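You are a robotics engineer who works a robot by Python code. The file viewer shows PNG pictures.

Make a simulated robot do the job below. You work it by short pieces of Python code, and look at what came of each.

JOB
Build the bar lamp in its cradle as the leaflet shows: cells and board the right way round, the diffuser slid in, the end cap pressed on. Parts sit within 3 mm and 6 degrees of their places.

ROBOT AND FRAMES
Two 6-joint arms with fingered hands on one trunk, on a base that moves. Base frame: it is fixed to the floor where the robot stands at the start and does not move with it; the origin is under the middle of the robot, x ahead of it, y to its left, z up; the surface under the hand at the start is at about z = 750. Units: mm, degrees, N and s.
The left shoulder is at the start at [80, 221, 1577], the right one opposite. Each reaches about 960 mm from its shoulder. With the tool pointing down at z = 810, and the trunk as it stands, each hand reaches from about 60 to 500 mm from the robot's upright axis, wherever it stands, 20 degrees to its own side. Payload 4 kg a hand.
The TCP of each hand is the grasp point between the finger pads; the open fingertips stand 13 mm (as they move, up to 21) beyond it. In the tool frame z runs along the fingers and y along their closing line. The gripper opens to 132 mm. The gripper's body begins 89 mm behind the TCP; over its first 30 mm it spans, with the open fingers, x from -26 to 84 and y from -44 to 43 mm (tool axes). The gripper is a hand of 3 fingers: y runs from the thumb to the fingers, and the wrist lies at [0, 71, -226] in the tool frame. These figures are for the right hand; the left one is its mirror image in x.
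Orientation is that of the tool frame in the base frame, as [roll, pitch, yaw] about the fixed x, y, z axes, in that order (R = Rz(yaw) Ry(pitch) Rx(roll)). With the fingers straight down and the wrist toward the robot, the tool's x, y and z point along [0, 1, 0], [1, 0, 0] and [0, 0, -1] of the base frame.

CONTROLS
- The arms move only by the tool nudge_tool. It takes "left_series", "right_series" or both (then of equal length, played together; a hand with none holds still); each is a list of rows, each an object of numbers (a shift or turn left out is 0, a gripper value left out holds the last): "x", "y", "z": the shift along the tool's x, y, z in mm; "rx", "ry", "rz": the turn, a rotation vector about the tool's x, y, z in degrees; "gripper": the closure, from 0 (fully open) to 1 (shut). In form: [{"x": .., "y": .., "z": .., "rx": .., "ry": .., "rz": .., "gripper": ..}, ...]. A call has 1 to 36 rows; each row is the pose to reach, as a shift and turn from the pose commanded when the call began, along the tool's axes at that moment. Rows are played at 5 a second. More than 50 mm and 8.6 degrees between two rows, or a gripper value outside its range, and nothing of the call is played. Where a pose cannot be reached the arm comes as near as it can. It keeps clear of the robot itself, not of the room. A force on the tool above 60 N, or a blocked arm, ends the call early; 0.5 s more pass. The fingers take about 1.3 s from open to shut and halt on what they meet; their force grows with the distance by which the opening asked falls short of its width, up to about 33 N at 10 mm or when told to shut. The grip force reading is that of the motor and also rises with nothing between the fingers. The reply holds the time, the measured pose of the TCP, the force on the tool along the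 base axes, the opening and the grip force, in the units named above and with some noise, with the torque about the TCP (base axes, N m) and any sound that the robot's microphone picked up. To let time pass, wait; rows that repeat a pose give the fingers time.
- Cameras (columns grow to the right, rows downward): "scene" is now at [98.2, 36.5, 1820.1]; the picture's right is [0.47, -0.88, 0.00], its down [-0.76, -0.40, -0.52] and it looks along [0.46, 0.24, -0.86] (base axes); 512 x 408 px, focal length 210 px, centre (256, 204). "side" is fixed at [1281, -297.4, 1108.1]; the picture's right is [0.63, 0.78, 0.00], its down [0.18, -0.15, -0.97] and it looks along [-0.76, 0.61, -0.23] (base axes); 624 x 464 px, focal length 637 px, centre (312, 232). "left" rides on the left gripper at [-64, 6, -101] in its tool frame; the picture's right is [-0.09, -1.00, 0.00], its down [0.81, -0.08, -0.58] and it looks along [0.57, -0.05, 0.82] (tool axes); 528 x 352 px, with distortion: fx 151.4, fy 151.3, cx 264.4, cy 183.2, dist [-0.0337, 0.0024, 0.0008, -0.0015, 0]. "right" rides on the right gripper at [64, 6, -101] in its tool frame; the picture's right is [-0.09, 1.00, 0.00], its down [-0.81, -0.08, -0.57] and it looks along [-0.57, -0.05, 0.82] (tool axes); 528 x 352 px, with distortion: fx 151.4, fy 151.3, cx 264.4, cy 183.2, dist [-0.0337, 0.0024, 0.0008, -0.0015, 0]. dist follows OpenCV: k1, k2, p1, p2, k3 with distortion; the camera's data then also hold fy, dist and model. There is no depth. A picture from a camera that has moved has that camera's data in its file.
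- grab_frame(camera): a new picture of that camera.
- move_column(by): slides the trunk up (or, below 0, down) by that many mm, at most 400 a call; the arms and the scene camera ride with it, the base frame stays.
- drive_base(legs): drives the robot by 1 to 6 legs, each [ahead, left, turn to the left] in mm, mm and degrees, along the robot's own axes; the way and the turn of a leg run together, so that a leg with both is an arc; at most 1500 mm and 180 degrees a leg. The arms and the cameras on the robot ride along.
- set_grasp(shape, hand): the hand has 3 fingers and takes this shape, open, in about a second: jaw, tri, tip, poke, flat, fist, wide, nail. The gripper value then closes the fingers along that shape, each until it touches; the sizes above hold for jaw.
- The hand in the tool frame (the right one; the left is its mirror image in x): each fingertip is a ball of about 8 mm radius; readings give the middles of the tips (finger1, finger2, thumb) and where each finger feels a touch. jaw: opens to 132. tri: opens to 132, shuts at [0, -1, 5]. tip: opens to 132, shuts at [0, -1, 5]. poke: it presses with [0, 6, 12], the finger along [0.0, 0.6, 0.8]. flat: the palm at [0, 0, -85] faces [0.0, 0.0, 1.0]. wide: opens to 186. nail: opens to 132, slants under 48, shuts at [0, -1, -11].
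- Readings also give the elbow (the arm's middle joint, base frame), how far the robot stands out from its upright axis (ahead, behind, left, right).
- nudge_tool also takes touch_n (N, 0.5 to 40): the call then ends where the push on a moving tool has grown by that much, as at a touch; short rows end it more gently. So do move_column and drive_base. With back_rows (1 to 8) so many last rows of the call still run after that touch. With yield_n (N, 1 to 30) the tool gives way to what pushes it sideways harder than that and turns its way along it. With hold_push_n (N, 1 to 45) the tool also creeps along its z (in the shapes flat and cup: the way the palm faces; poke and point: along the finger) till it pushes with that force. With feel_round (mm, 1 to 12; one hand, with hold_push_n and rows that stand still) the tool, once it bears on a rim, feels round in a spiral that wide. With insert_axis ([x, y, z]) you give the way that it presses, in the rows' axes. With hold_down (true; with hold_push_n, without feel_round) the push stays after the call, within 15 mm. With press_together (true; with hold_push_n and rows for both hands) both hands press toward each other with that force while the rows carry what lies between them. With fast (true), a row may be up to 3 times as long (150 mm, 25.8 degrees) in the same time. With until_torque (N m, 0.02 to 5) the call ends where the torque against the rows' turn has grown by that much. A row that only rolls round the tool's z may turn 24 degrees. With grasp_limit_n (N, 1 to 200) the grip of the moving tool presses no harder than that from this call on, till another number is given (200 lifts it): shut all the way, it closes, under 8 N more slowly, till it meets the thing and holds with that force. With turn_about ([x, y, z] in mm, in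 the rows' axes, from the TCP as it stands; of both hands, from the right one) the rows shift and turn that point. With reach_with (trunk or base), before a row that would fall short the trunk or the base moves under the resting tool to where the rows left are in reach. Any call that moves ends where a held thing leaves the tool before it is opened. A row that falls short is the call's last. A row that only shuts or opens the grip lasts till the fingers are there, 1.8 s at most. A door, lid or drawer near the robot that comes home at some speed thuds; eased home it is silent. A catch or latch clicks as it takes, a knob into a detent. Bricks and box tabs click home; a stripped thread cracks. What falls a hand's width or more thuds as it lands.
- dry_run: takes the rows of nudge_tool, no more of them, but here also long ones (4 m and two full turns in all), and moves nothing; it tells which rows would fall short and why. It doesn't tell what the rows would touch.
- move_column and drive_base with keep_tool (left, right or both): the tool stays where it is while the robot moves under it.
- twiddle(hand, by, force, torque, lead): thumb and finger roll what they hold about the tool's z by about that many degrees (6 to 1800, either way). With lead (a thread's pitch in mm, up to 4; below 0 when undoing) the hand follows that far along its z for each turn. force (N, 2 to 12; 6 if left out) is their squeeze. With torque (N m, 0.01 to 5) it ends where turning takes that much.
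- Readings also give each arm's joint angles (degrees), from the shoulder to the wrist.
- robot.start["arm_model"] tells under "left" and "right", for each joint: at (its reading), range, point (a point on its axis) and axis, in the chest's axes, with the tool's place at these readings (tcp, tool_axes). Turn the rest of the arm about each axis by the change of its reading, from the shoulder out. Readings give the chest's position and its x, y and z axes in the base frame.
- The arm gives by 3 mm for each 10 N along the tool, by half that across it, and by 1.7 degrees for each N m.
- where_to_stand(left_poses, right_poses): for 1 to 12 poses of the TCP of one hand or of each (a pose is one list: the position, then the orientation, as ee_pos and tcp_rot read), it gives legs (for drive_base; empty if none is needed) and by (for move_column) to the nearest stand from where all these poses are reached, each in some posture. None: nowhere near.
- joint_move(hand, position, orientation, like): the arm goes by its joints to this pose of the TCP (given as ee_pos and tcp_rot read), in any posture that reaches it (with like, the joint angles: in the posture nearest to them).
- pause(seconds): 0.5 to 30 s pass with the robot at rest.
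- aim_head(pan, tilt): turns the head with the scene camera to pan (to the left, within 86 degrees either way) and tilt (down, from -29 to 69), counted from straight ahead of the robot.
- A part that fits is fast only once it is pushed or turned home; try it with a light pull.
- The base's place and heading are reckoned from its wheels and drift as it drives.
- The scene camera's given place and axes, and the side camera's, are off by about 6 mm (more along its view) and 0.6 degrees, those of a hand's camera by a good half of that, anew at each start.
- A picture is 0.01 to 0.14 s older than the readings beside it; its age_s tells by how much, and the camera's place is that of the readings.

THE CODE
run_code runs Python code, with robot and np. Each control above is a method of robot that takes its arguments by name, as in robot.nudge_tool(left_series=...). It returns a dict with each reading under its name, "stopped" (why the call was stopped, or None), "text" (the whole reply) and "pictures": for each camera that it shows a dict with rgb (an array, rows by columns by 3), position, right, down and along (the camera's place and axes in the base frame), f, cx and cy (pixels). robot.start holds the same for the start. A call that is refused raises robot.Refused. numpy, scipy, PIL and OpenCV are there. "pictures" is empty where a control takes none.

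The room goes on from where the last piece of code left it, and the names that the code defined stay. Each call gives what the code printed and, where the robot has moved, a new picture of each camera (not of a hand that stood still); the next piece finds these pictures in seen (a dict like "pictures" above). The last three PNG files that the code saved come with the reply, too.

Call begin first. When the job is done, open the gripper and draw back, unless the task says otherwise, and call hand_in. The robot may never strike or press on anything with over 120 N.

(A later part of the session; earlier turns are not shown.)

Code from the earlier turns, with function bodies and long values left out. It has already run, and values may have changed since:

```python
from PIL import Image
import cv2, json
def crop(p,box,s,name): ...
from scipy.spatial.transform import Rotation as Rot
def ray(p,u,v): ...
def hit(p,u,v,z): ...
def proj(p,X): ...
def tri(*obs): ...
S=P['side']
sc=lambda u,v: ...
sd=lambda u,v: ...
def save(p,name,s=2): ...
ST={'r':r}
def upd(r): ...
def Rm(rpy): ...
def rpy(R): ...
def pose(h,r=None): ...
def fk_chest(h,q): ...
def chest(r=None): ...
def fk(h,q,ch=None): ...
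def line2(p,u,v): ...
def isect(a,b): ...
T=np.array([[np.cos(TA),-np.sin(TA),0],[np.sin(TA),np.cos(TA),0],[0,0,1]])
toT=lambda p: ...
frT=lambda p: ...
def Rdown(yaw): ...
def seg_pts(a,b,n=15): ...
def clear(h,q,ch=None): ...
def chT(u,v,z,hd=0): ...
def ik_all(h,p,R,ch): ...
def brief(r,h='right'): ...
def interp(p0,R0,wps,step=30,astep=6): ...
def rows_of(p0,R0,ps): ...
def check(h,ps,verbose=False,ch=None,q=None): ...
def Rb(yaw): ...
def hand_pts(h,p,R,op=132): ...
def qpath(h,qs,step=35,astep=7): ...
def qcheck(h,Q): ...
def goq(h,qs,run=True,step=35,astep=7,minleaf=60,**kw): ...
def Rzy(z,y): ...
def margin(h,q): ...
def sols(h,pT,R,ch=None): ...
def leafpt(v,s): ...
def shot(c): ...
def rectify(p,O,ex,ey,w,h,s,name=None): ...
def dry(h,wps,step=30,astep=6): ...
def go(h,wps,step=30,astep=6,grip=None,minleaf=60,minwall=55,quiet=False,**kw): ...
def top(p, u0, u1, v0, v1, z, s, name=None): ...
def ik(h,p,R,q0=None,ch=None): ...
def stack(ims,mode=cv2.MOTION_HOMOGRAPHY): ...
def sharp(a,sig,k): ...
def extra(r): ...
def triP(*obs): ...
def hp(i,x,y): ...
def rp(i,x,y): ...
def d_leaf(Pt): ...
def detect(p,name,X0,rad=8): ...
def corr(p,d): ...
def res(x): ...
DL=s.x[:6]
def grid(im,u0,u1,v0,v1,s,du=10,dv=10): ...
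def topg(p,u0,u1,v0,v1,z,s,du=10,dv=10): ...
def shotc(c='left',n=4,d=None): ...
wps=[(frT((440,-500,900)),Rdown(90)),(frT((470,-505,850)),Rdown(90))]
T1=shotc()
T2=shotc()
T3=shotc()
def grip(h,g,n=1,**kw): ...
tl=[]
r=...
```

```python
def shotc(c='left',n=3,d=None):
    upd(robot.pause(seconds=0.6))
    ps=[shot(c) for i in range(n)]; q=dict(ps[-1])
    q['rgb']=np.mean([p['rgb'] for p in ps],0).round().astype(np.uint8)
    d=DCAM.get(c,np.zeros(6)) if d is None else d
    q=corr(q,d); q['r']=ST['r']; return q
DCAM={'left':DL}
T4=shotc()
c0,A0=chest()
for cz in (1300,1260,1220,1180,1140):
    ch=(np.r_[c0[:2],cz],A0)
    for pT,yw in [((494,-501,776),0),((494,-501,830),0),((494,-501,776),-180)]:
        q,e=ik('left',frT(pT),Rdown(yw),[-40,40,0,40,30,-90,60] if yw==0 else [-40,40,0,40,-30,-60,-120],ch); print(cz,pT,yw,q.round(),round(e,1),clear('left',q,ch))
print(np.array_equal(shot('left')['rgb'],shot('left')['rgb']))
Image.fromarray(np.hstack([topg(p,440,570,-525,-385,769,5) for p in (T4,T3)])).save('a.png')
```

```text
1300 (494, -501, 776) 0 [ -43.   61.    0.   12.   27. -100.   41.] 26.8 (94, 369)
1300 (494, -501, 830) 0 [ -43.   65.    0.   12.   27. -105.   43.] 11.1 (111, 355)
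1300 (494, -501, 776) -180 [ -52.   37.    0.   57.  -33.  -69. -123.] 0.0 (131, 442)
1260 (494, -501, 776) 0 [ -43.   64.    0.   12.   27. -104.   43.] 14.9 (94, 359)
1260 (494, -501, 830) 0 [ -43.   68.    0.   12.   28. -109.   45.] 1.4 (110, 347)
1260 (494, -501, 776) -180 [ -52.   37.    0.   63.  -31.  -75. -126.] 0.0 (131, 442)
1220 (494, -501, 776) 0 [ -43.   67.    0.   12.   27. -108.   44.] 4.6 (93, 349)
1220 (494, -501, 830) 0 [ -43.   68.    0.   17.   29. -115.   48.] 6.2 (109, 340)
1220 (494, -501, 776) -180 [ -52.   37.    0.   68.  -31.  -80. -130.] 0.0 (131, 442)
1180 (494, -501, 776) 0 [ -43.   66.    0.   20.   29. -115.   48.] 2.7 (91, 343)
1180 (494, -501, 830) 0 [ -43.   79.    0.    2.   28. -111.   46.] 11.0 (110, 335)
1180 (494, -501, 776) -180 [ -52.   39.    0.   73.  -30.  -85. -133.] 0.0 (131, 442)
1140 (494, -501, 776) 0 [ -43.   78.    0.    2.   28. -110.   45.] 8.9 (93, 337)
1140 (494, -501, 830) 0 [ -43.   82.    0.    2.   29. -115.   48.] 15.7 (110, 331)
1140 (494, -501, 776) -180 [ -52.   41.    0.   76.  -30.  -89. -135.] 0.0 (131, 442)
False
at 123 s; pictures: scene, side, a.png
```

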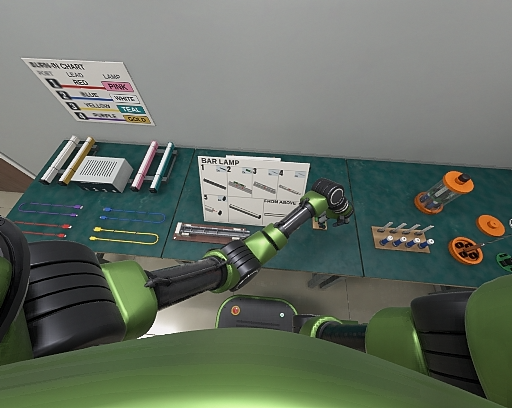

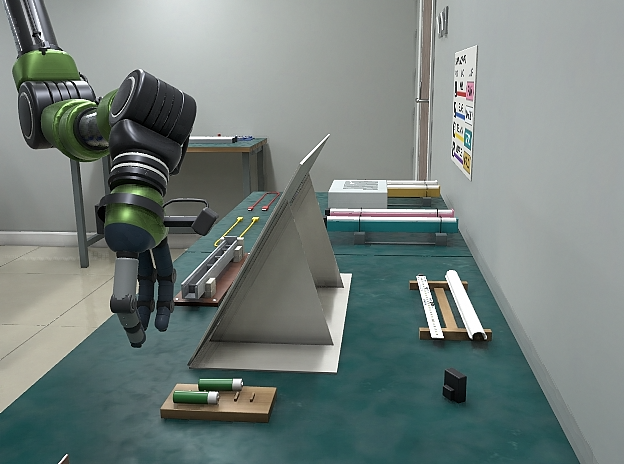

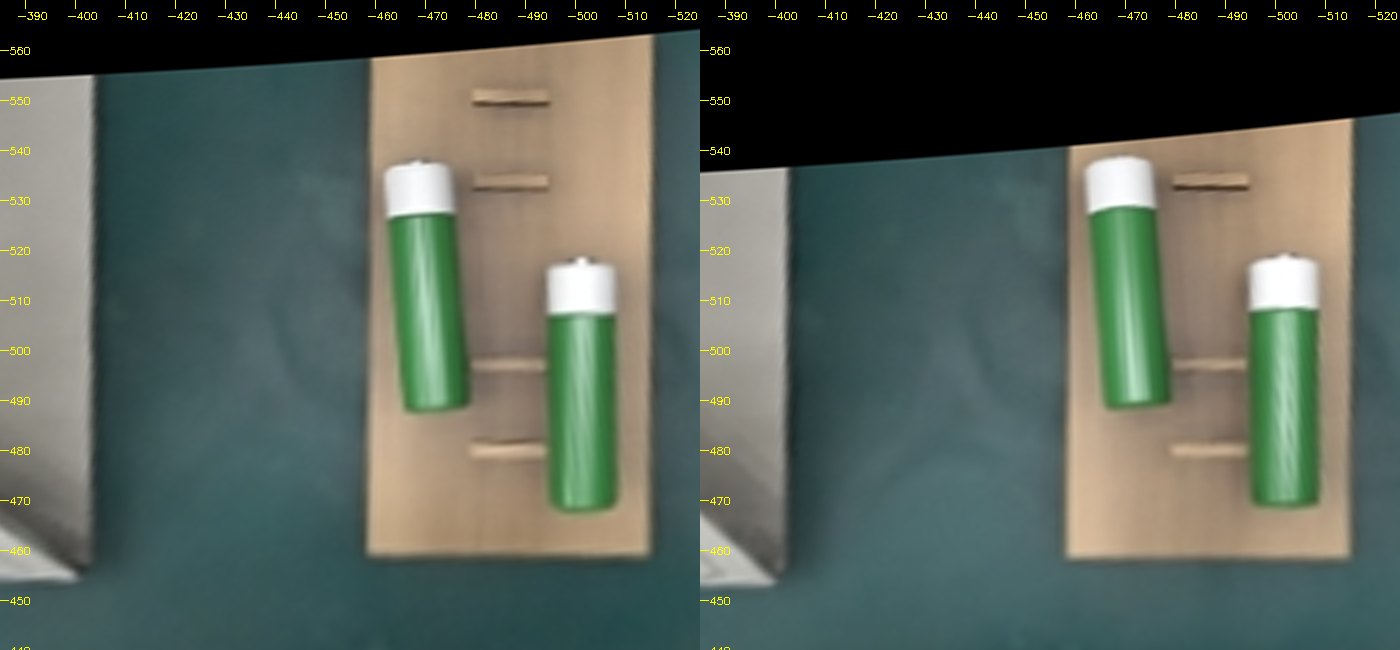

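```python
r=upd(robot.drive_base(legs=[[0,-200,0]],keep_tool='left')); print(toT([*r['robot x, y, heading'][:2],0]),r['robot x, y, heading'],r['stopped']); extra(r); brief(r,'left')
T5=shotc()
c0,A0=chest()
for cz in (1420,1380,1340):
    ch=(np.r_[c0[:2],cz],A0)
    for pT,yw in [((494,-501,776),0),((494,-501,820),0),((494,-501,820),45),((395,39,800),-90),((395,39,850),-90)]:
        q,e=ik('left',frT(pT),Rdown(yw),[-30,30,0,50,20,-90,40] if yw>=0 else [30,10,0,70,-30,-60,-120],ch); print(cz,pT,yw,q.round(),round(e,1),clear('left',q,ch))
Image.fromarray(np.hstack([topg(p,440,570,-525,-385,769,5) for p in (T4,T5)])).save('a.png')
```

```text
[ -22.84 -450.92    0.  ] [302.7, -335.0, 45.3] None
left T [ 439.68 -501.76  851.5 ] rpyT [-179.9    0.2  179.7] F [-0.14 -0.28 -0.5 ] op 27.3 gf 0.0 q [-27.8, 8.4, 0.0, 99.0, 34.9, -86.8, 121.9] stop None
1420 (494, -501, 776) 0 [ -28.   40.    0.   29.   18. -105.   27.] 0.0 (103, 345)
1420 (494, -501, 820) 0 [ -28.   36.    0.   44.   19. -115.   31.] 6.0 (111, 342)
1420 (494, -501, 820) 45 [ -24.   26.    0.   62.   38. -101.   72.] 0.0 (81, 366)
1420 (395, 39, 800) -90 [  30.    2.    0.   90.  -35.  -73. -116.] 0.0 (157, 515)
1420 (395, 39, 850) -90 [  30.    2.    0.   99.  -34.  -80. -121.] 0.0 (181, 515)
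1380 (494, -501, 776) 0 [ -28.   36.    0.   44.   19. -115.   30.] 3.1 (102, 344)
1380 (494, -501, 820) 0 [ -28.   42.    0.   36.   20. -115.   31.] 34.0 (111, 320)
1380 (494, -501, 820) 45 [ -24.   25.    0.   70.   39. -107.   77.] 0.0 (81, 366)
1380 (395, 39, 800) -90 [  30.    2.    0.   97.  -34.  -79. -120.] 0.0 (157, 515)
1380 (395, 39, 850) -90 [  31.    3.    0.  104.  -34.  -85. -125.] 0.0 (181, 515)
1340 (494, -501, 776) 0 [ -28.   41.    0.   38.   20. -115.   31.] 31.4 (102, 323)
1340 (494, -501, 820) 0 [ -28.   52.    0.   22.   19. -115.   30.] 56.4 (111, 290)
1340 (494, -501, 820) 45 [ -24.   25.    0.   76.   40. -112.   81.] 0.0 (81, 366)
1340 (395, 39, 800) -90 [  31.    3.    0.  103.  -34.  -84. -124.] 0.0 (157, 515)
1340 (395, 39, 850) -90 [  31.    5.    0.  109.  -34.  -91. -128.] 0.0 (181, 515)
at 129 s; pictures: scene, right, side, a.png
```

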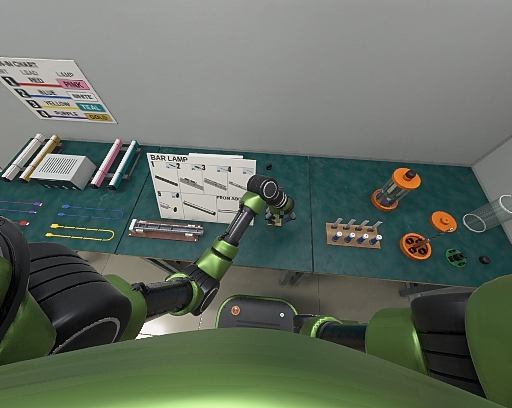

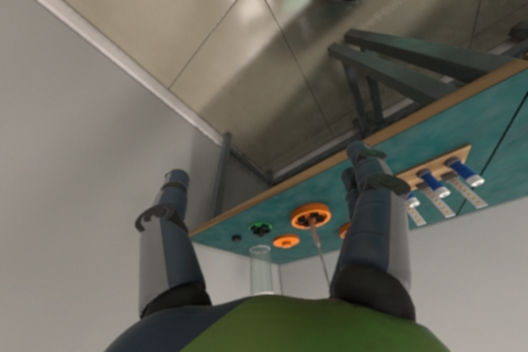

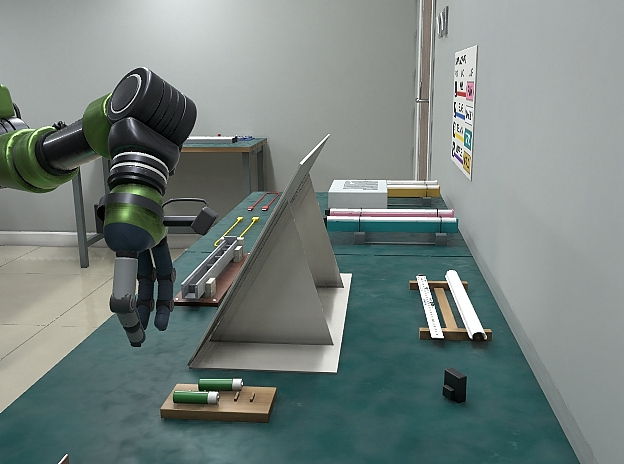

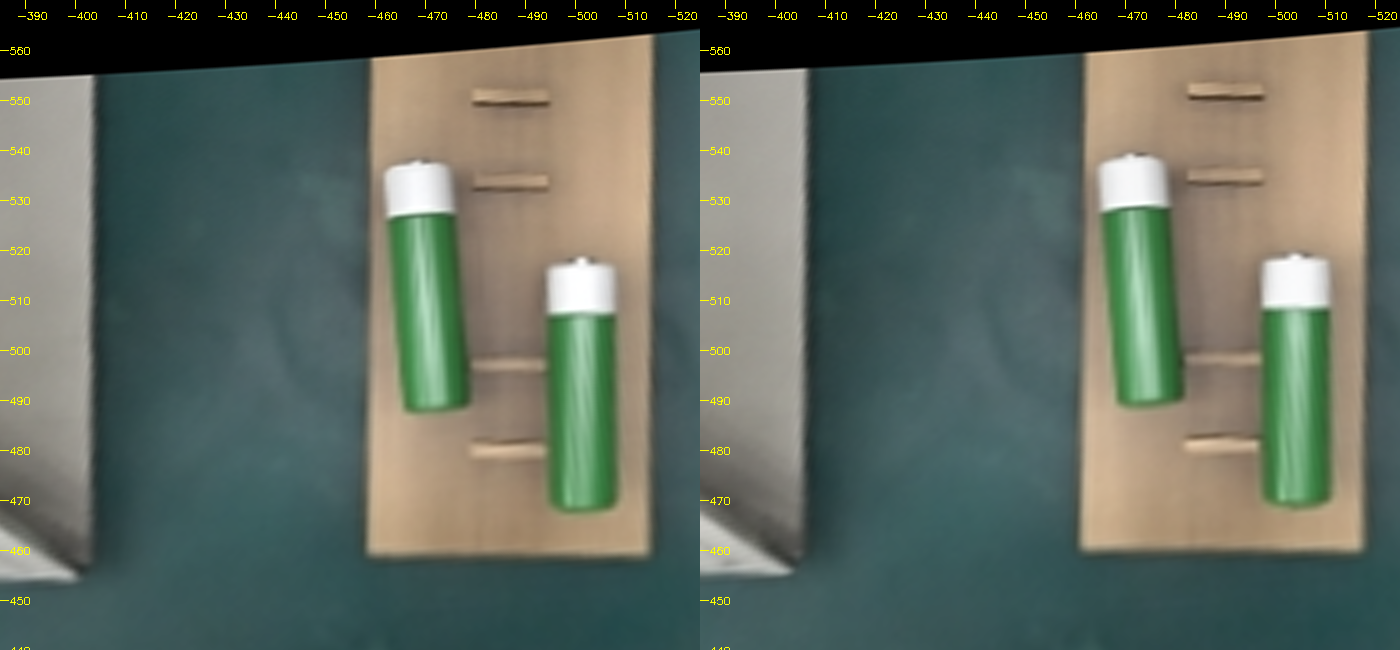

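```python
r=grip('left',0.5)
r=upd(robot.move_column(by=50,keep_tool='left')); print(r['chest position'])
r=go('left',[(frT((470,-515,825)),Rdown(50)),(frT((494,-504,812)),Rdown(0))],step=20,astep=5)
T6=shotc(); brief(ST['r'],'left'); print(ST['r']['left_fingertips'])
for p_ in (T4,T5,T6):
    p,R=pose('left',p_['r']); print(R.T@(p_['position']-p), R.T@p_['along'])
Image.fromarray(np.hstack([topg(p,450,560,-535,-455,769,8) for p in (T5,T6)])).save('a.png')
```

```text
[305.1, -333.1, 1428.3]
{'err': 0.0, 'leaf': 100, 'wall': 345, 'dq': 5, 'q': [-28.0, 36.0, 0.0, 42.0, 19.0, -113.0, 30.0], 'hleaf': 63, 'hu': 550}
left T [ 492.29 -505.72  812.1 ] rpyT [-179.6    0.2   89.8] F [ 0.64  0.21 -0.5 ] op 64.9 gf 0.0 q [-28.5, 35.1, 0.0, 43.6, 19.8, -114.1, 30.5] stop None
left T [ 492.15 -505.72  812.2 ] rpyT [-179.6    0.1   89.8] F [-0.21 -0.49  0.6 ] op 64.9 gf 0.0 q [-28.5, 35.1, 0.0, 43.6, 19.8, -114.1, 30.6] stop None
[[-11.4, 40.6, 5.8], [11.8, 40.2, 5.4], [-0.1, -42.3, 4.6]]
[ -65.21    7.06 -101.17] [ 0.57 -0.05  0.82]
[ -65.6     7.76 -101.34] [ 0.57 -0.05  0.82]
[ -64.5     8.89 -102.1 ] [ 0.57 -0.05  0.82]
at 136 s; pictures: scene, right, left, side, a.png
```

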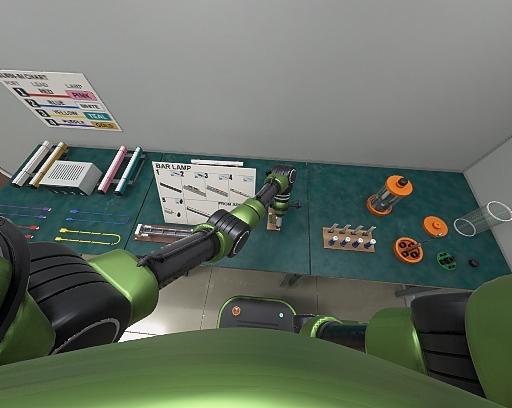

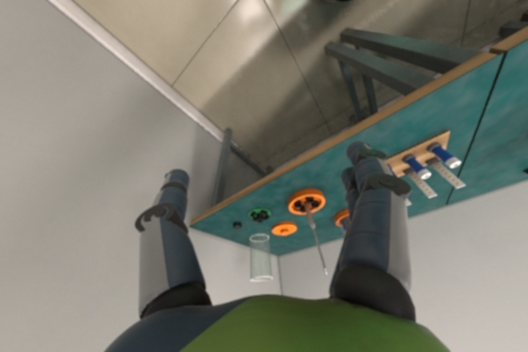

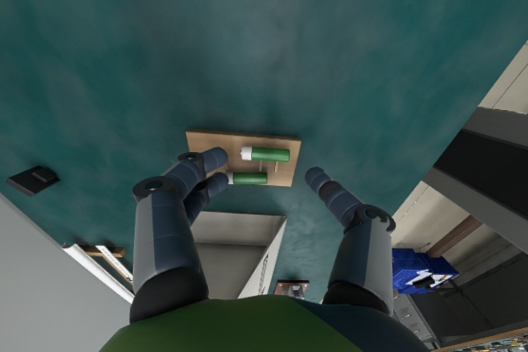

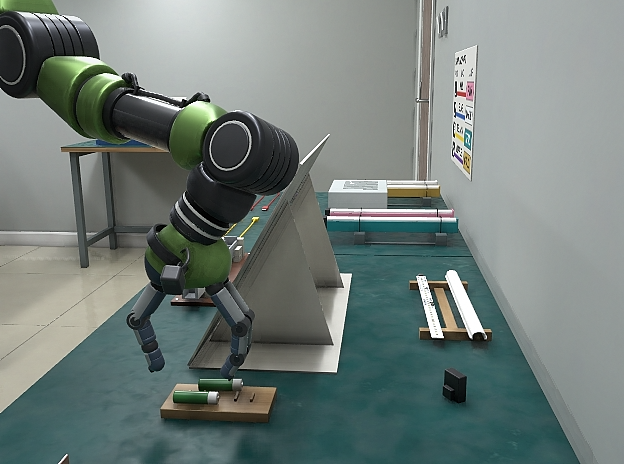

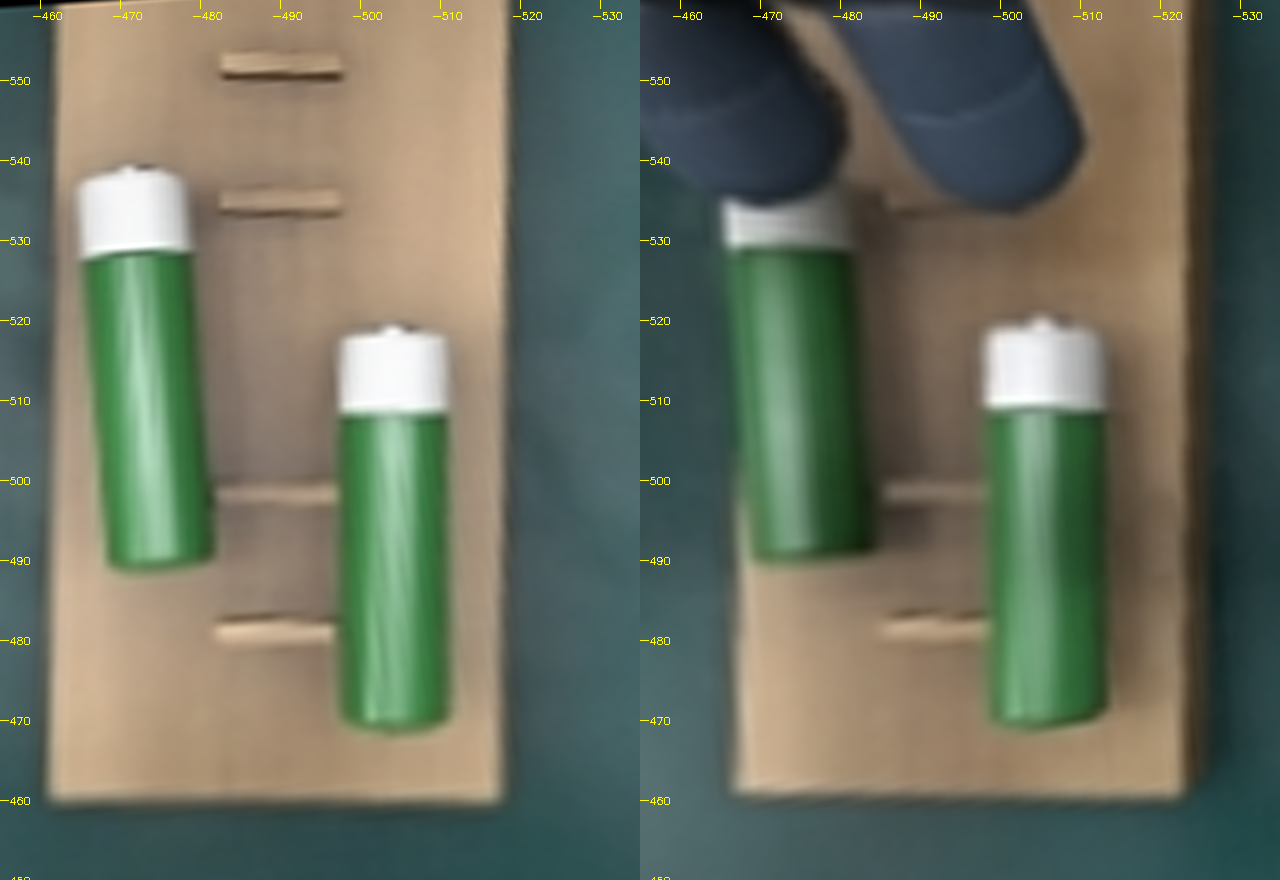

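```python
CT={'left':[],'right':[]}
def camrel(q,h='left'):
    p,R=pose(h,q['r']); A=np.array([q['right'],q['down'],q['along']]).T
    CT[h].append((R.T@(q['position']-p),R.T@A))
def posec(q,h='left'):
    t=np.mean([c[0] for c in CT[h]],0); M=Rot.from_matrix([c[1] for c in CT[h]]).mean().as_matrix()
    R=np.array([q['right'],q['down'],q['along']]).T@M.T; return q['position']-R@t,R
for q_ in (T4,T5,T6): camrel(q_)
_shotc=shotc
def shotc(c='left',n=3,d=None):
    q=_shotc(c,n,d)
    if c in CT and d is None: camrel(q,c)
    return q
def stepT(h,d=(0,0,0),rot=(0,0,0),per=8,hold=0,g=None,about=None,**kw):
    # relative move of the commanded pose, in the table frame; rot = rotation vector in degrees (table axes)
    p0,R0=pose(h); d=np.array(d,float); rot=np.array(rot,float)
    n=max(1,int(np.ceil(max(np.linalg.norm(d)/per,np.linalg.norm(rot)/4)-1e-9))); assert n+hold<=36
    ps=[]
    for i in range(1,n+1):
        Q=Rot.from_rotvec(np.radians(frT(rot))*i/n).as_matrix(); c=p0 if about is None else frT(about)
        ps.append((c+Q@(p0-c)+frT(d)*i/n,Q@R0))
    rows=rows_of(p0,R0,ps+ps[-1:]*hold)
    if g is not None:
        for w in rows: w['gripper']=g
    r=upd(robot.nudge_tool(**{h+'_series':rows},**kw)); extra(r); return r
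def align(h,pT,R,src=None,**kw):
    p0,R0=pose(h) if src is None else src
    return stepT(h,np.array(pT)-toT(p0),np.degrees(toT(Rot.from_matrix(R@R0.T).as_rotvec())),**kw)
def still(h='left',s=0.6):
    r=upd(robot.pause(seconds=s)); brief(r,h); return r
r=grip('left',0.57); 
r=align('left',(494.5,-504.4,792),Rdown(0),src=posec(T6))
T7=shotc(); print(toT(posec(T7)[0]),rpy(T.T@posec(T7)[1])); brief(ST['r'],'left'); print(ST['r']['left_fingertips'])
Image.fromarray(topg(T7,445,560,-535,-455,766,8)).save('a.png')
```

```text
[ 493.95 -504.19  791.4 ] [179.93   0.1   89.86]
left T [ 494.62 -503.96  790.9 ] rpyT [180.    0.   89.9] F [-0.71  0.42  0.6 ] op 56.7 gf 0.1 q [-28.4, 37.4, 0.0, 36.0, 18.8, -108.7, 28.6] stop None
[[-11.7, 36.1, 5.0], [12.4, 36.4, 5.5], [0.0, -38.0, 3.9]]
at 138 s; pictures: scene, left, side, a.png
```

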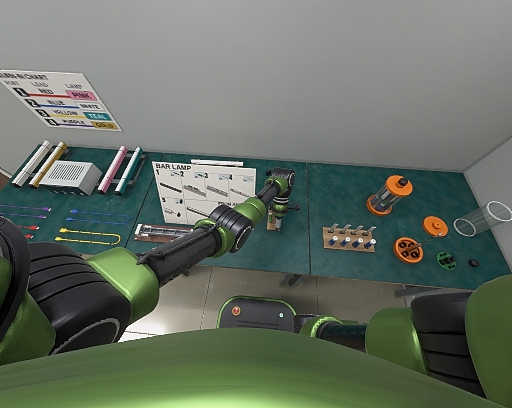

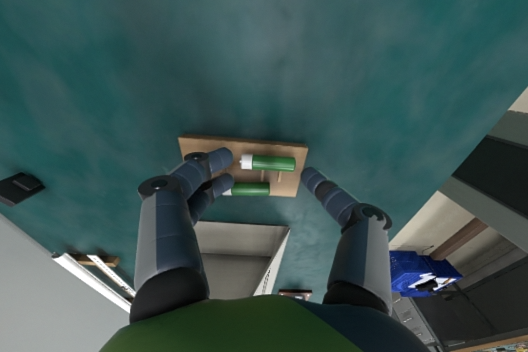

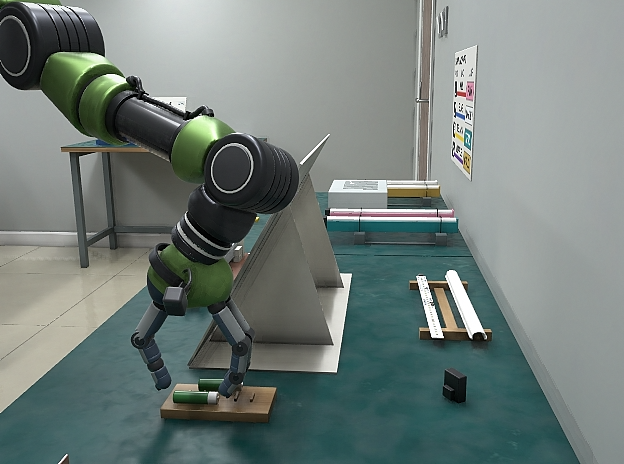

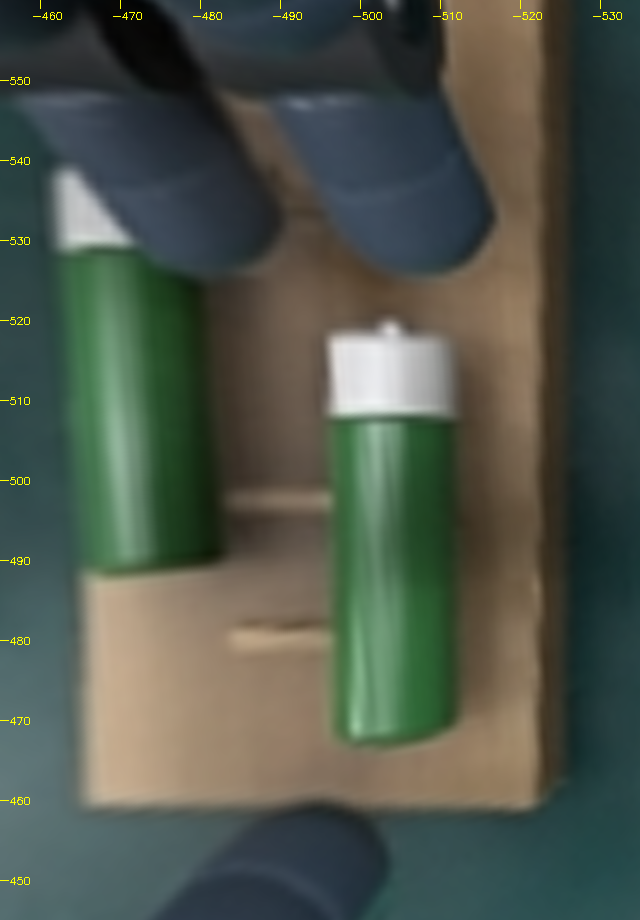

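```python
r=stepT('left',(0,0,-10),per=3,touch_n=3); brief(r,'left')
r=stepT('left',(0,0,-14),per=0.7,touch_n=2.5); brief(r,'left'); print(r['text'])
T8=shotc(); print(toT(posec(T8)[0]))
crop(shot('side'),(140,340,290,430),7,'a.png'); crop(T8,(190,130,350,230),7,'b.png')
```

```text
left T [ 496.25 -503.88  780.8 ] rpyT [179.7  -0.1  90. ] F [ 0.35 -0.49  0.2 ] op 56.7 gf 0.1 q [-28.5, 38.8, 0.0, 31.8, 18.2, -105.7, 27.8] stop None
  > left_touch: [-, [10.8, 39.9, 12.7], -]
  > stopped in row 9 (left hand): the force on the tool changed by as much as was asked; the commanded pose now lies on the row's line, as far along as the tool got
left T [ 496.11 -503.18  777.9 ] rpyT [179.5  -0.2  90. ] F [-0.49  0.35  1.9 ] op 56.0 gf 0.1 q [-28.5, 39.5, 0.0, 29.7, 18.0, -104.3, 27.3] stop stopped in row 9 (left hand): the force on the tool changed by as much as was asked; the commanded pose now lies on the row's line, as far along as the tool got
time_s: 141.8
left_ee_pos: [706.6, -5.0, 777.9]
left_tcp_rot: [179.5, -0.2, 135.0]
left_ft_force: [-0.6, -0.1, 1.9]
left_ft_torque: [0.09, -0.04, 0.03]
left_opening: 56.0
left_grip_force: 0.1
left_shape: jaw
left_fingertips: [[-11.7, 36.1, 5.0], [12.4, 35.4, 4.8], [0.0, -38.0, 3.9]]
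left_touch: [-, [10.8, 39.9, 12.7], -]
left_joint angles: [-28.5, 39.5, 0.0, 29.7, 18.0, -104.3, 27.3]
left_elbow: [458.2, -45.5, 1162.3]
right_ee_pos: [765.3, -649.1, 930.7]
right_tcp_rot: [177.6, 14.3, -168.5]
right_ft_force: [-0.9, 0.1, -0.2]
right_ft_torque: [0.02, 0.02, 0.01]
right_opening: 132.1
right_grip_force: 0.1
right_shape: jaw
right_fingertips: [[12.3, 73.8, 4.0], [-11.8, 73.7, 5.2], [0.3, -74.7, 3.7]]
right_joint angles: [88.1, -19.0, 0.0, 131.0, -11.6, -73.7, -140.2]
right_elbow: [452.9, -374.2, 1059.8]
left joints allow a turn about the tool's z of: [200.0, -140.0]
trunk travel left (down, up): [-680.0, 160.0]
robot x, y, heading: [302.7, -335.0, 45.3]
stands out: [652.0, 290.0, 317.0, 628.0]
chest position: [305.1, -333.4, 1426.7]
chest axes: [[0.7063, 0.7079, -0.0015], [-0.7079, 0.7063, 0.001], [0.0018, 0.0003, 1.0]]
head pan, tilt: [5.0, 60.0]
stopped in row 9 (left hand): the force on the tool changed by as much as was asked; the commanded pose now lies on the row's line, as far along as the tool got
[ 495.81 -503.84  778.07]
at 142 s; pictures: scene, left, side, a.png, b.png
```

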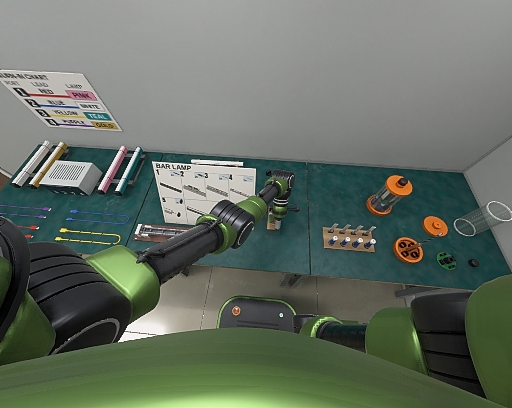

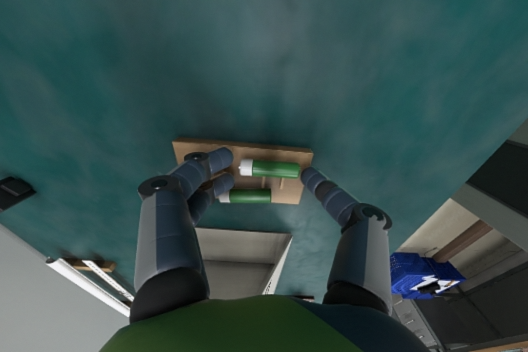

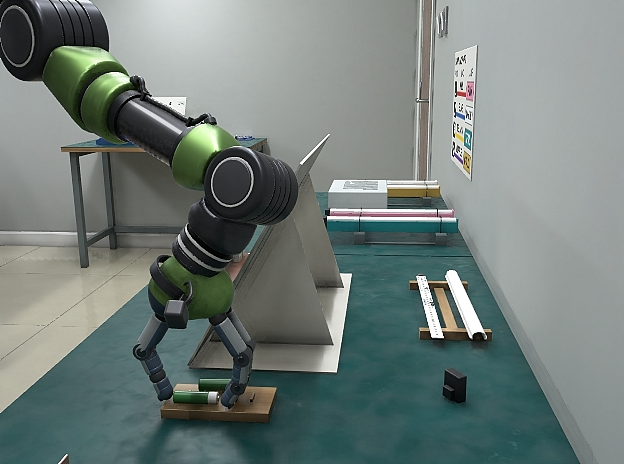

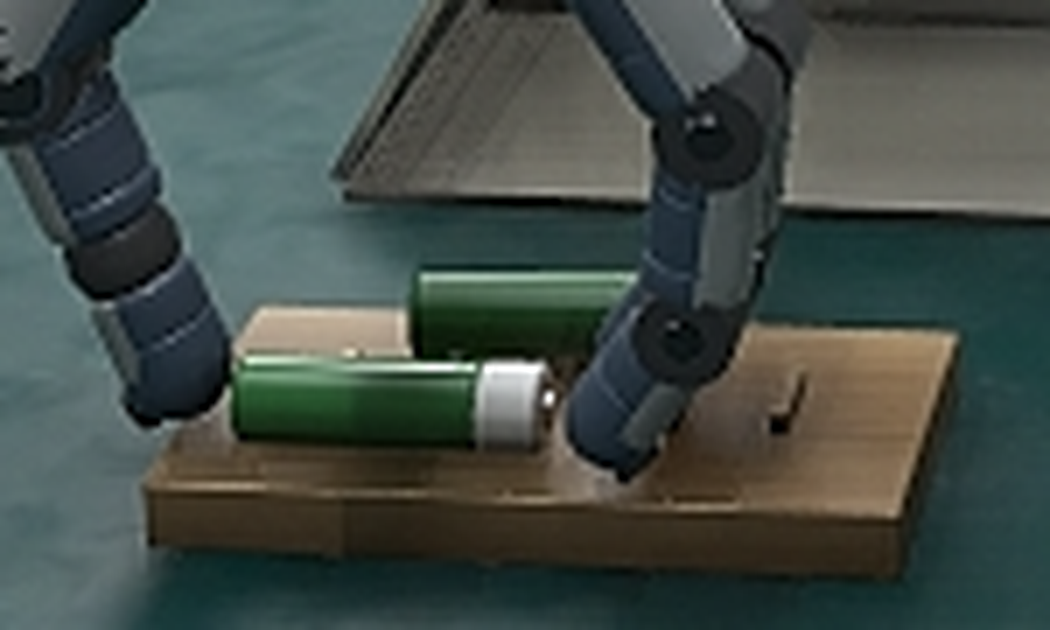

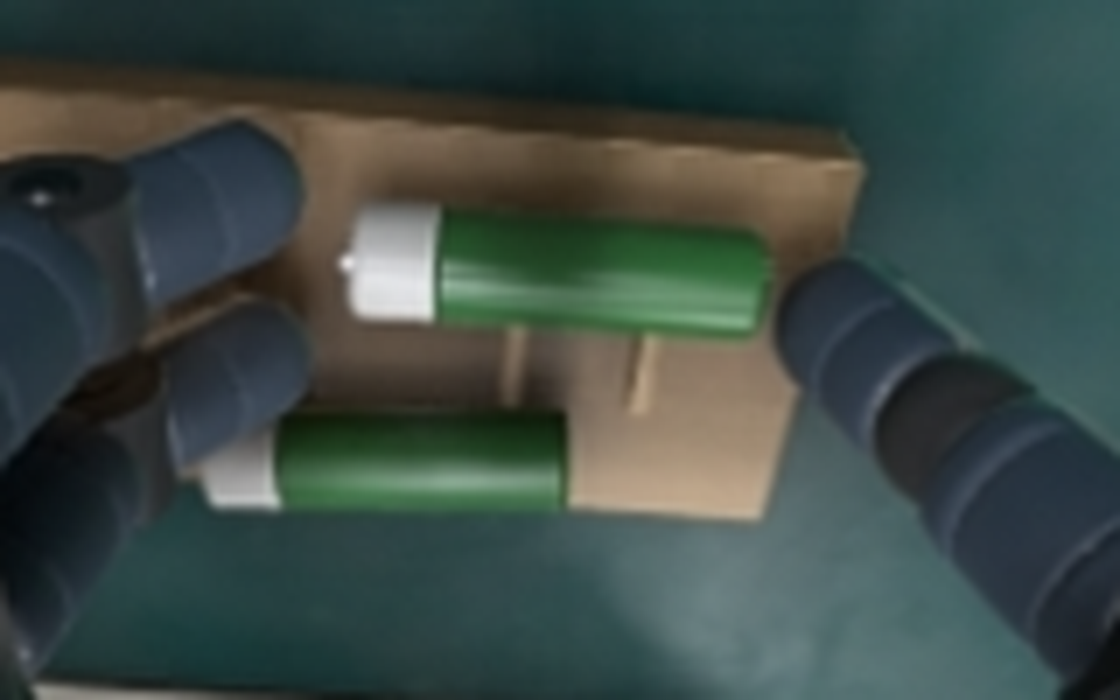

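```python
r=stepT('left',(0,0,0.8)); r=stepT('left',(-4.5,-0.4,0),per=2,hold=1); brief(r,'left')
r=stepT('left',(0,0,-6),per=0.5,touch_n=2.5); brief(r,'left')
T9=shotc(); print(toT(posec(T9)[0]))
crop(shot('side'),(140,340,290,430),7,'a.png'); crop(T9,(190,130,350,230),7,'b.png')
```

```text
> left_touch: [-, [8.1, 40.8, 13.1], -]
left T [ 490.24 -503.11  777.6 ] rpyT [179.5  -0.1  90. ] F [ 0.28 -0.28 -0.7 ] op 57.3 gf 0.0 q [-28.7, 37.6, 0.0, 33.3, 18.4, -105.9, 28.1] stop None
  > left_touch: [-, [10.1, 36.5, 15.2], -]
  > stopped in row 8 (left hand): the force on the tool changed by as much as was asked; the commanded pose now lies on the row's line, as far along as the tool got
left T [ 491.3  -504.03  775.4 ] rpyT [179.5  -0.1  90. ] F [ 0.57 -0.85  0.1 ] op 57.3 gf 0.1 q [-28.7, 38.4, 0.0, 31.4, 18.3, -104.9, 27.8] stop stopped in row 8 (left hand): the force on the tool changed by as much as was asked; the commanded pose now lies on the row's line, as far along as the tool got
[ 491.68 -504.88  775.75]
at 147 s; pictures: scene, left, side, a.png, b.png
```

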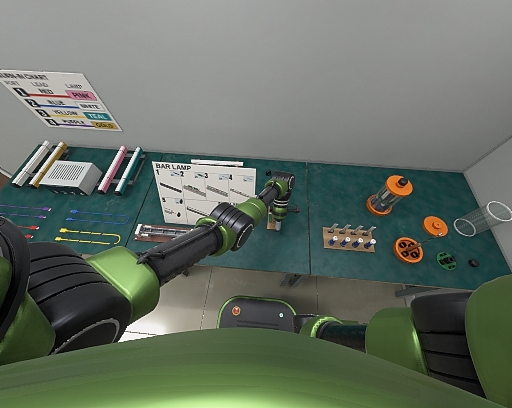

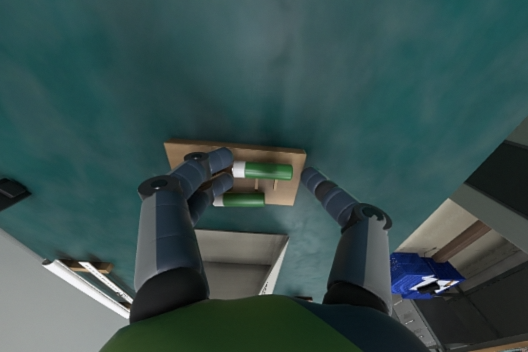

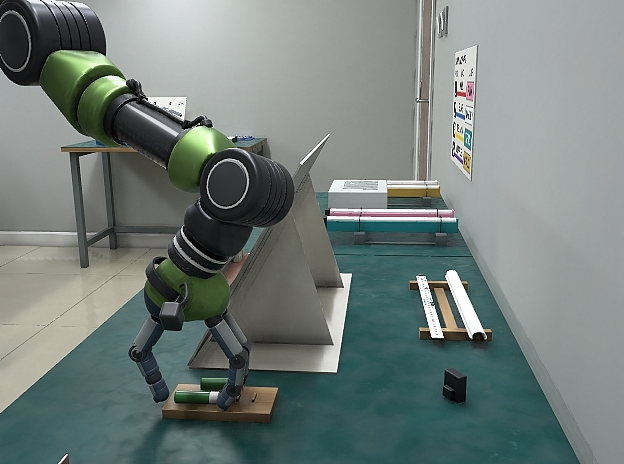

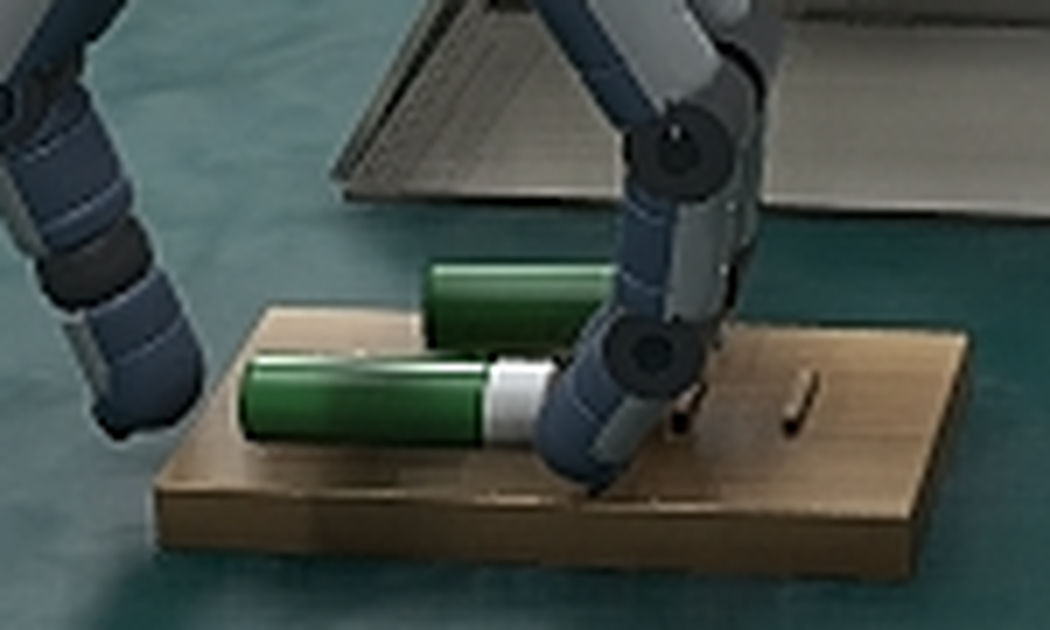

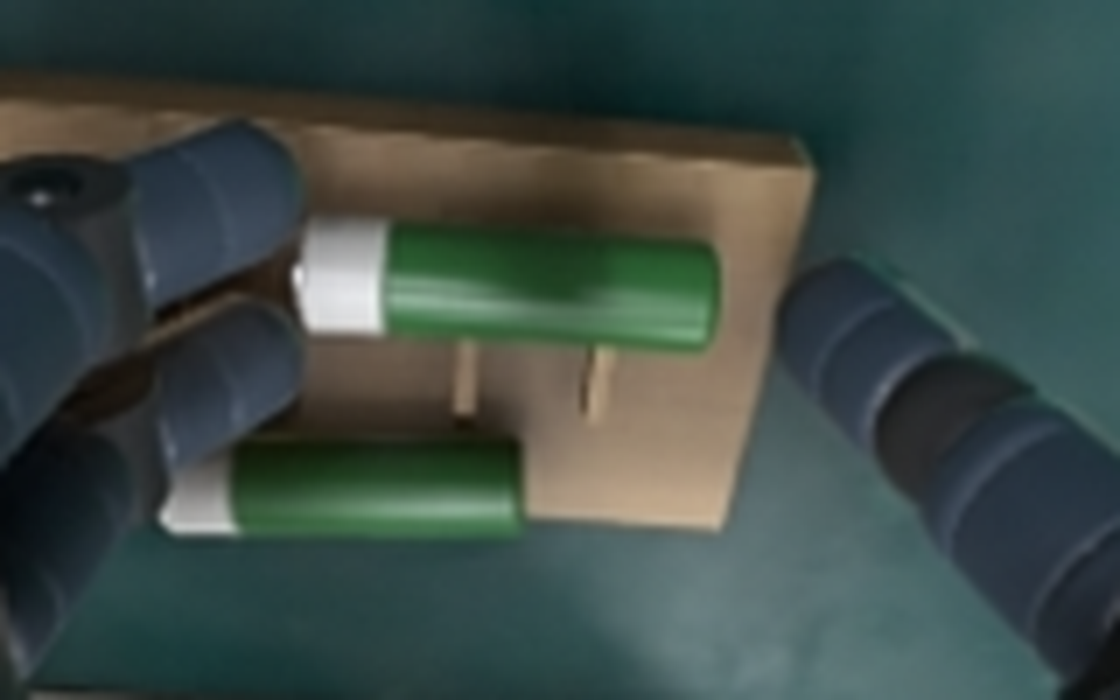

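```python
r=stepT('left',(0,0,0.4))
rows=[{'gripper':float(g),'y':float(y)} for g,y in zip(np.linspace(0.595,0.70,8),np.linspace(0.3,2.5,8))]+[{'gripper':1.0,'y':2.5}]*4
r=upd(robot.nudge_tool(left_series=rows,grasp_limit_n=7)); extra(r); r=still(); extra(r); print(r['left_fingertips'])
crop(shot('side'),(140,340,290,430),7,'a.png')
r=stepT('left',(0,0,12),per=2); r=still(); extra(r); print(r['left_fingertips'])
G1=shotc(); crop(shot('side'),(140,340,290,430),7,'b.png'); crop(G1,(190,130,350,230),7,'c.png')
```

```text
> left_touch: [-, [10.2, 37.2, 15.0], -]
  > left_mean force: [0.2, -0.13, 0.34]
  > left_touch: [[-8.0, 25.9, 5.8], [6.6, 26.1, 6.8], [0.3, -23.4, 3.7]]
  > right_mean force: [-0.25, -0.19, 0.2]
left T [ 492.71 -504.03  776.6 ] rpyT [179.4  -0.1  89.9] F [ 0.92 -0.49 -0.9 ] op 43.8 gf 7.0 q [-28.7, 38.8, 0.0, 30.9, 18.2, -104.7, 27.6] stop None
  > left_mean force: [-0.39, -0.35, -0.15]
  > left_touch: [[-6.4, 25.8, 5.9], [7.9, 26.4, 6.8], [0.2, -23.8, 4.0]]
  > right_mean force: [-0.04, 0.17, -0.1]
[[-11.4, 29.7, 5.0], [12.0, 30.5, 5.0], [-0.6, -30.4, 4.2]]
  > stopped in row 6 (left hand): the held thing left the tool; the commanded pose is now the measured one
left T [ 493.42 -502.05  789.1 ] rpyT [179.4  -0.1  89.9] F [0.  0.  0.3] op 5.9 gf 0.0 q [-28.6, 36.7, 0.0, 37.0, 18.6, -108.6, 28.9] stop None
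  > left_mean force: [-0.18, -0.04, 0.17]
  > right_mean force: [0.2, 0.12, -0.08]
[[-11.7, 10.6, 6.3], [11.2, 10.0, 6.1], [0.3, -13.9, 4.1]]
at 154 s; pictures: scene, left, side, a.png, b.png, c.png
```

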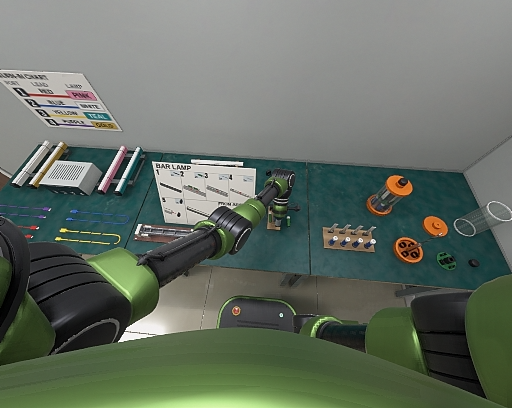

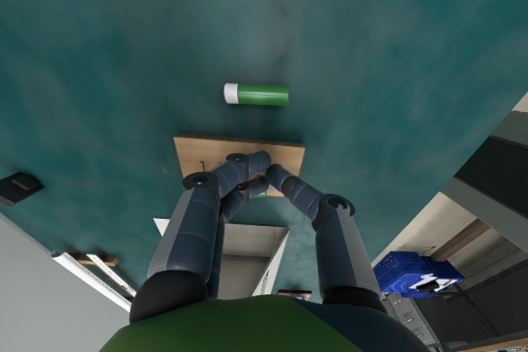

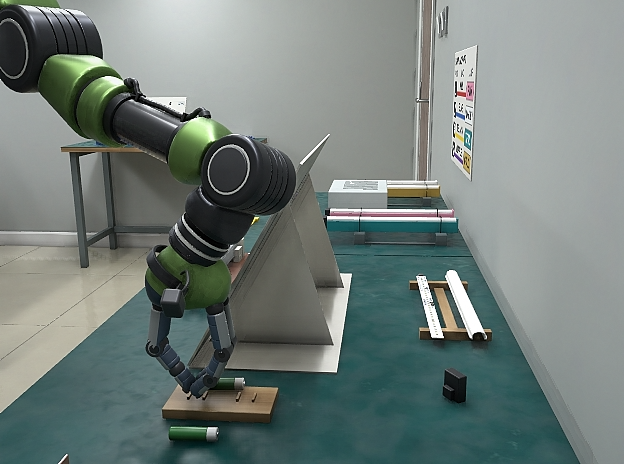

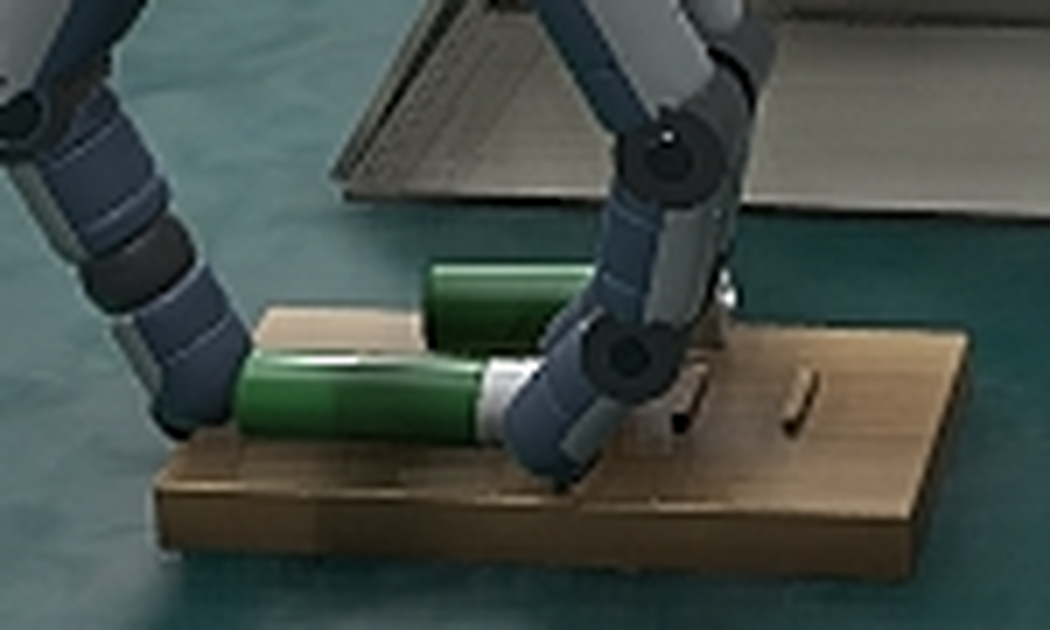

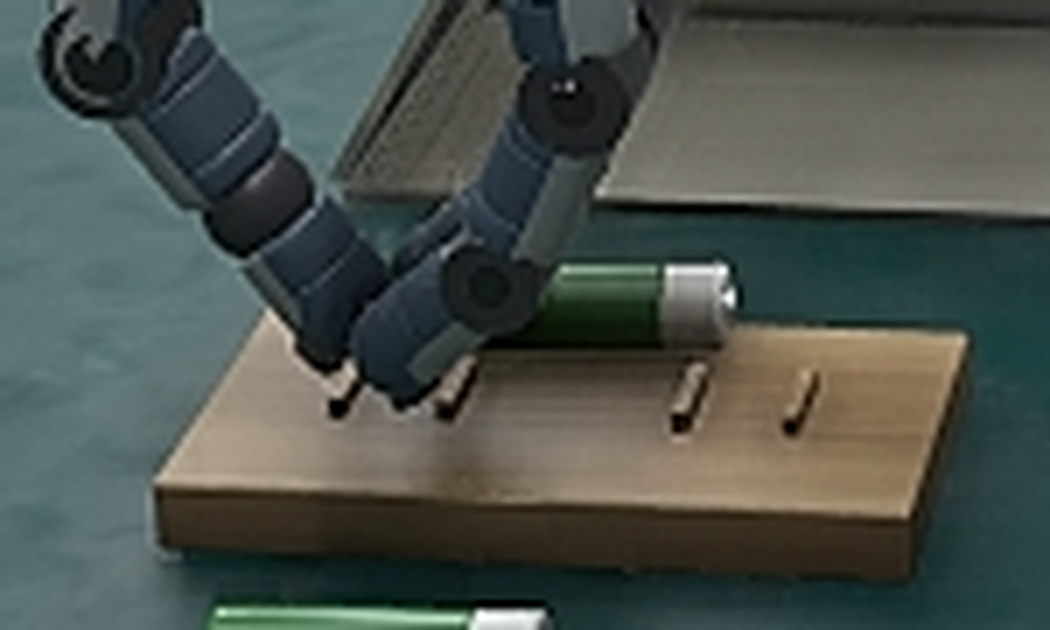

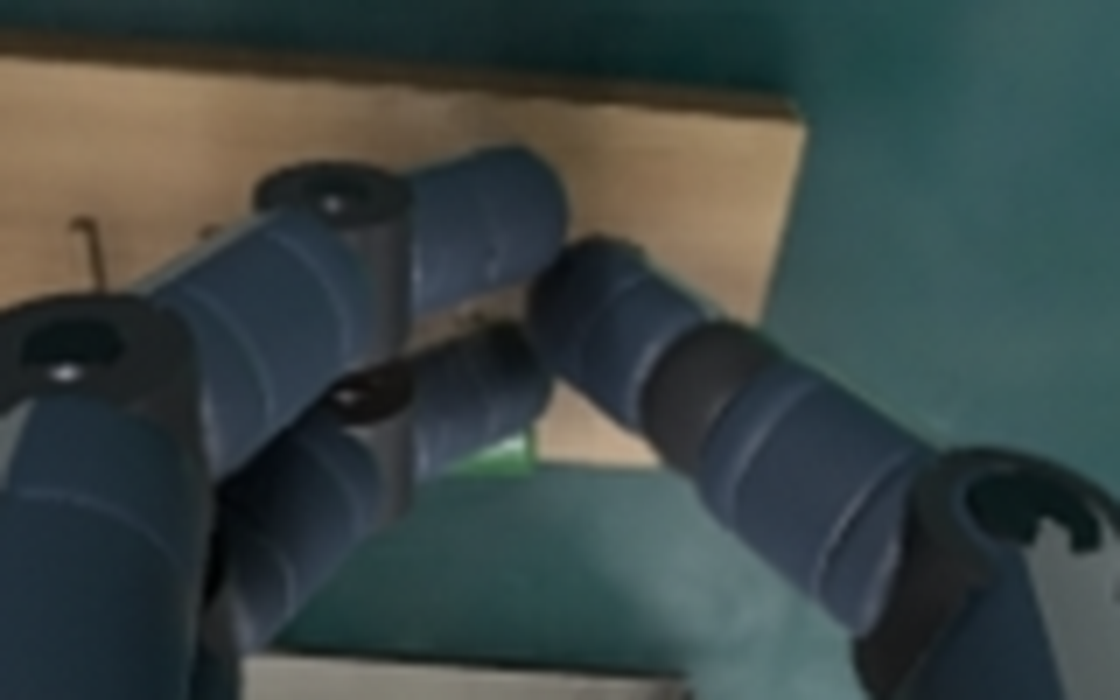

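```python
r=stepT('left',(0,0,22),per=8)
r=go('left',[(frT((470,-540,825)),Rdown(45)),(frT((470,-555,820)),Rdown(90))],step=20,astep=5)
r=upd(robot.set_grasp(shape='nail',hand='left')); r=grip('left',0.8); 
T10=shotc(); print(ST['r']['left_fingertips'],ST['r']['left_opening'])
Image.fromarray(topg(T10,445,560,-600,-450,756,7)).save('a.png')
```

```text
{'err': 0.0, 'leaf': 113, 'wall': 350, 'dq': 5, 'q': [-31.0, 16.0, 0.0, 74.0, 36.0, -71.0, 116.0], 'hleaf': 81, 'hu': 558}
left T [ 470.16 -555.01  820.1 ] rpyT [-179.9   -0.4  179.9] F [ 0.28 -0.14  0.5 ] op 0.0 gf 6.9 q [-31.7, 16.0, 0.0, 75.2, 35.5, -71.4, 116.0] stop None
[[-12.5, 20.7, -10.3], [12.5, 22.1, -9.9], [0.0, -23.0, -11.4]] 27.9
at 163 s; pictures: scene, left, side, a.png
```

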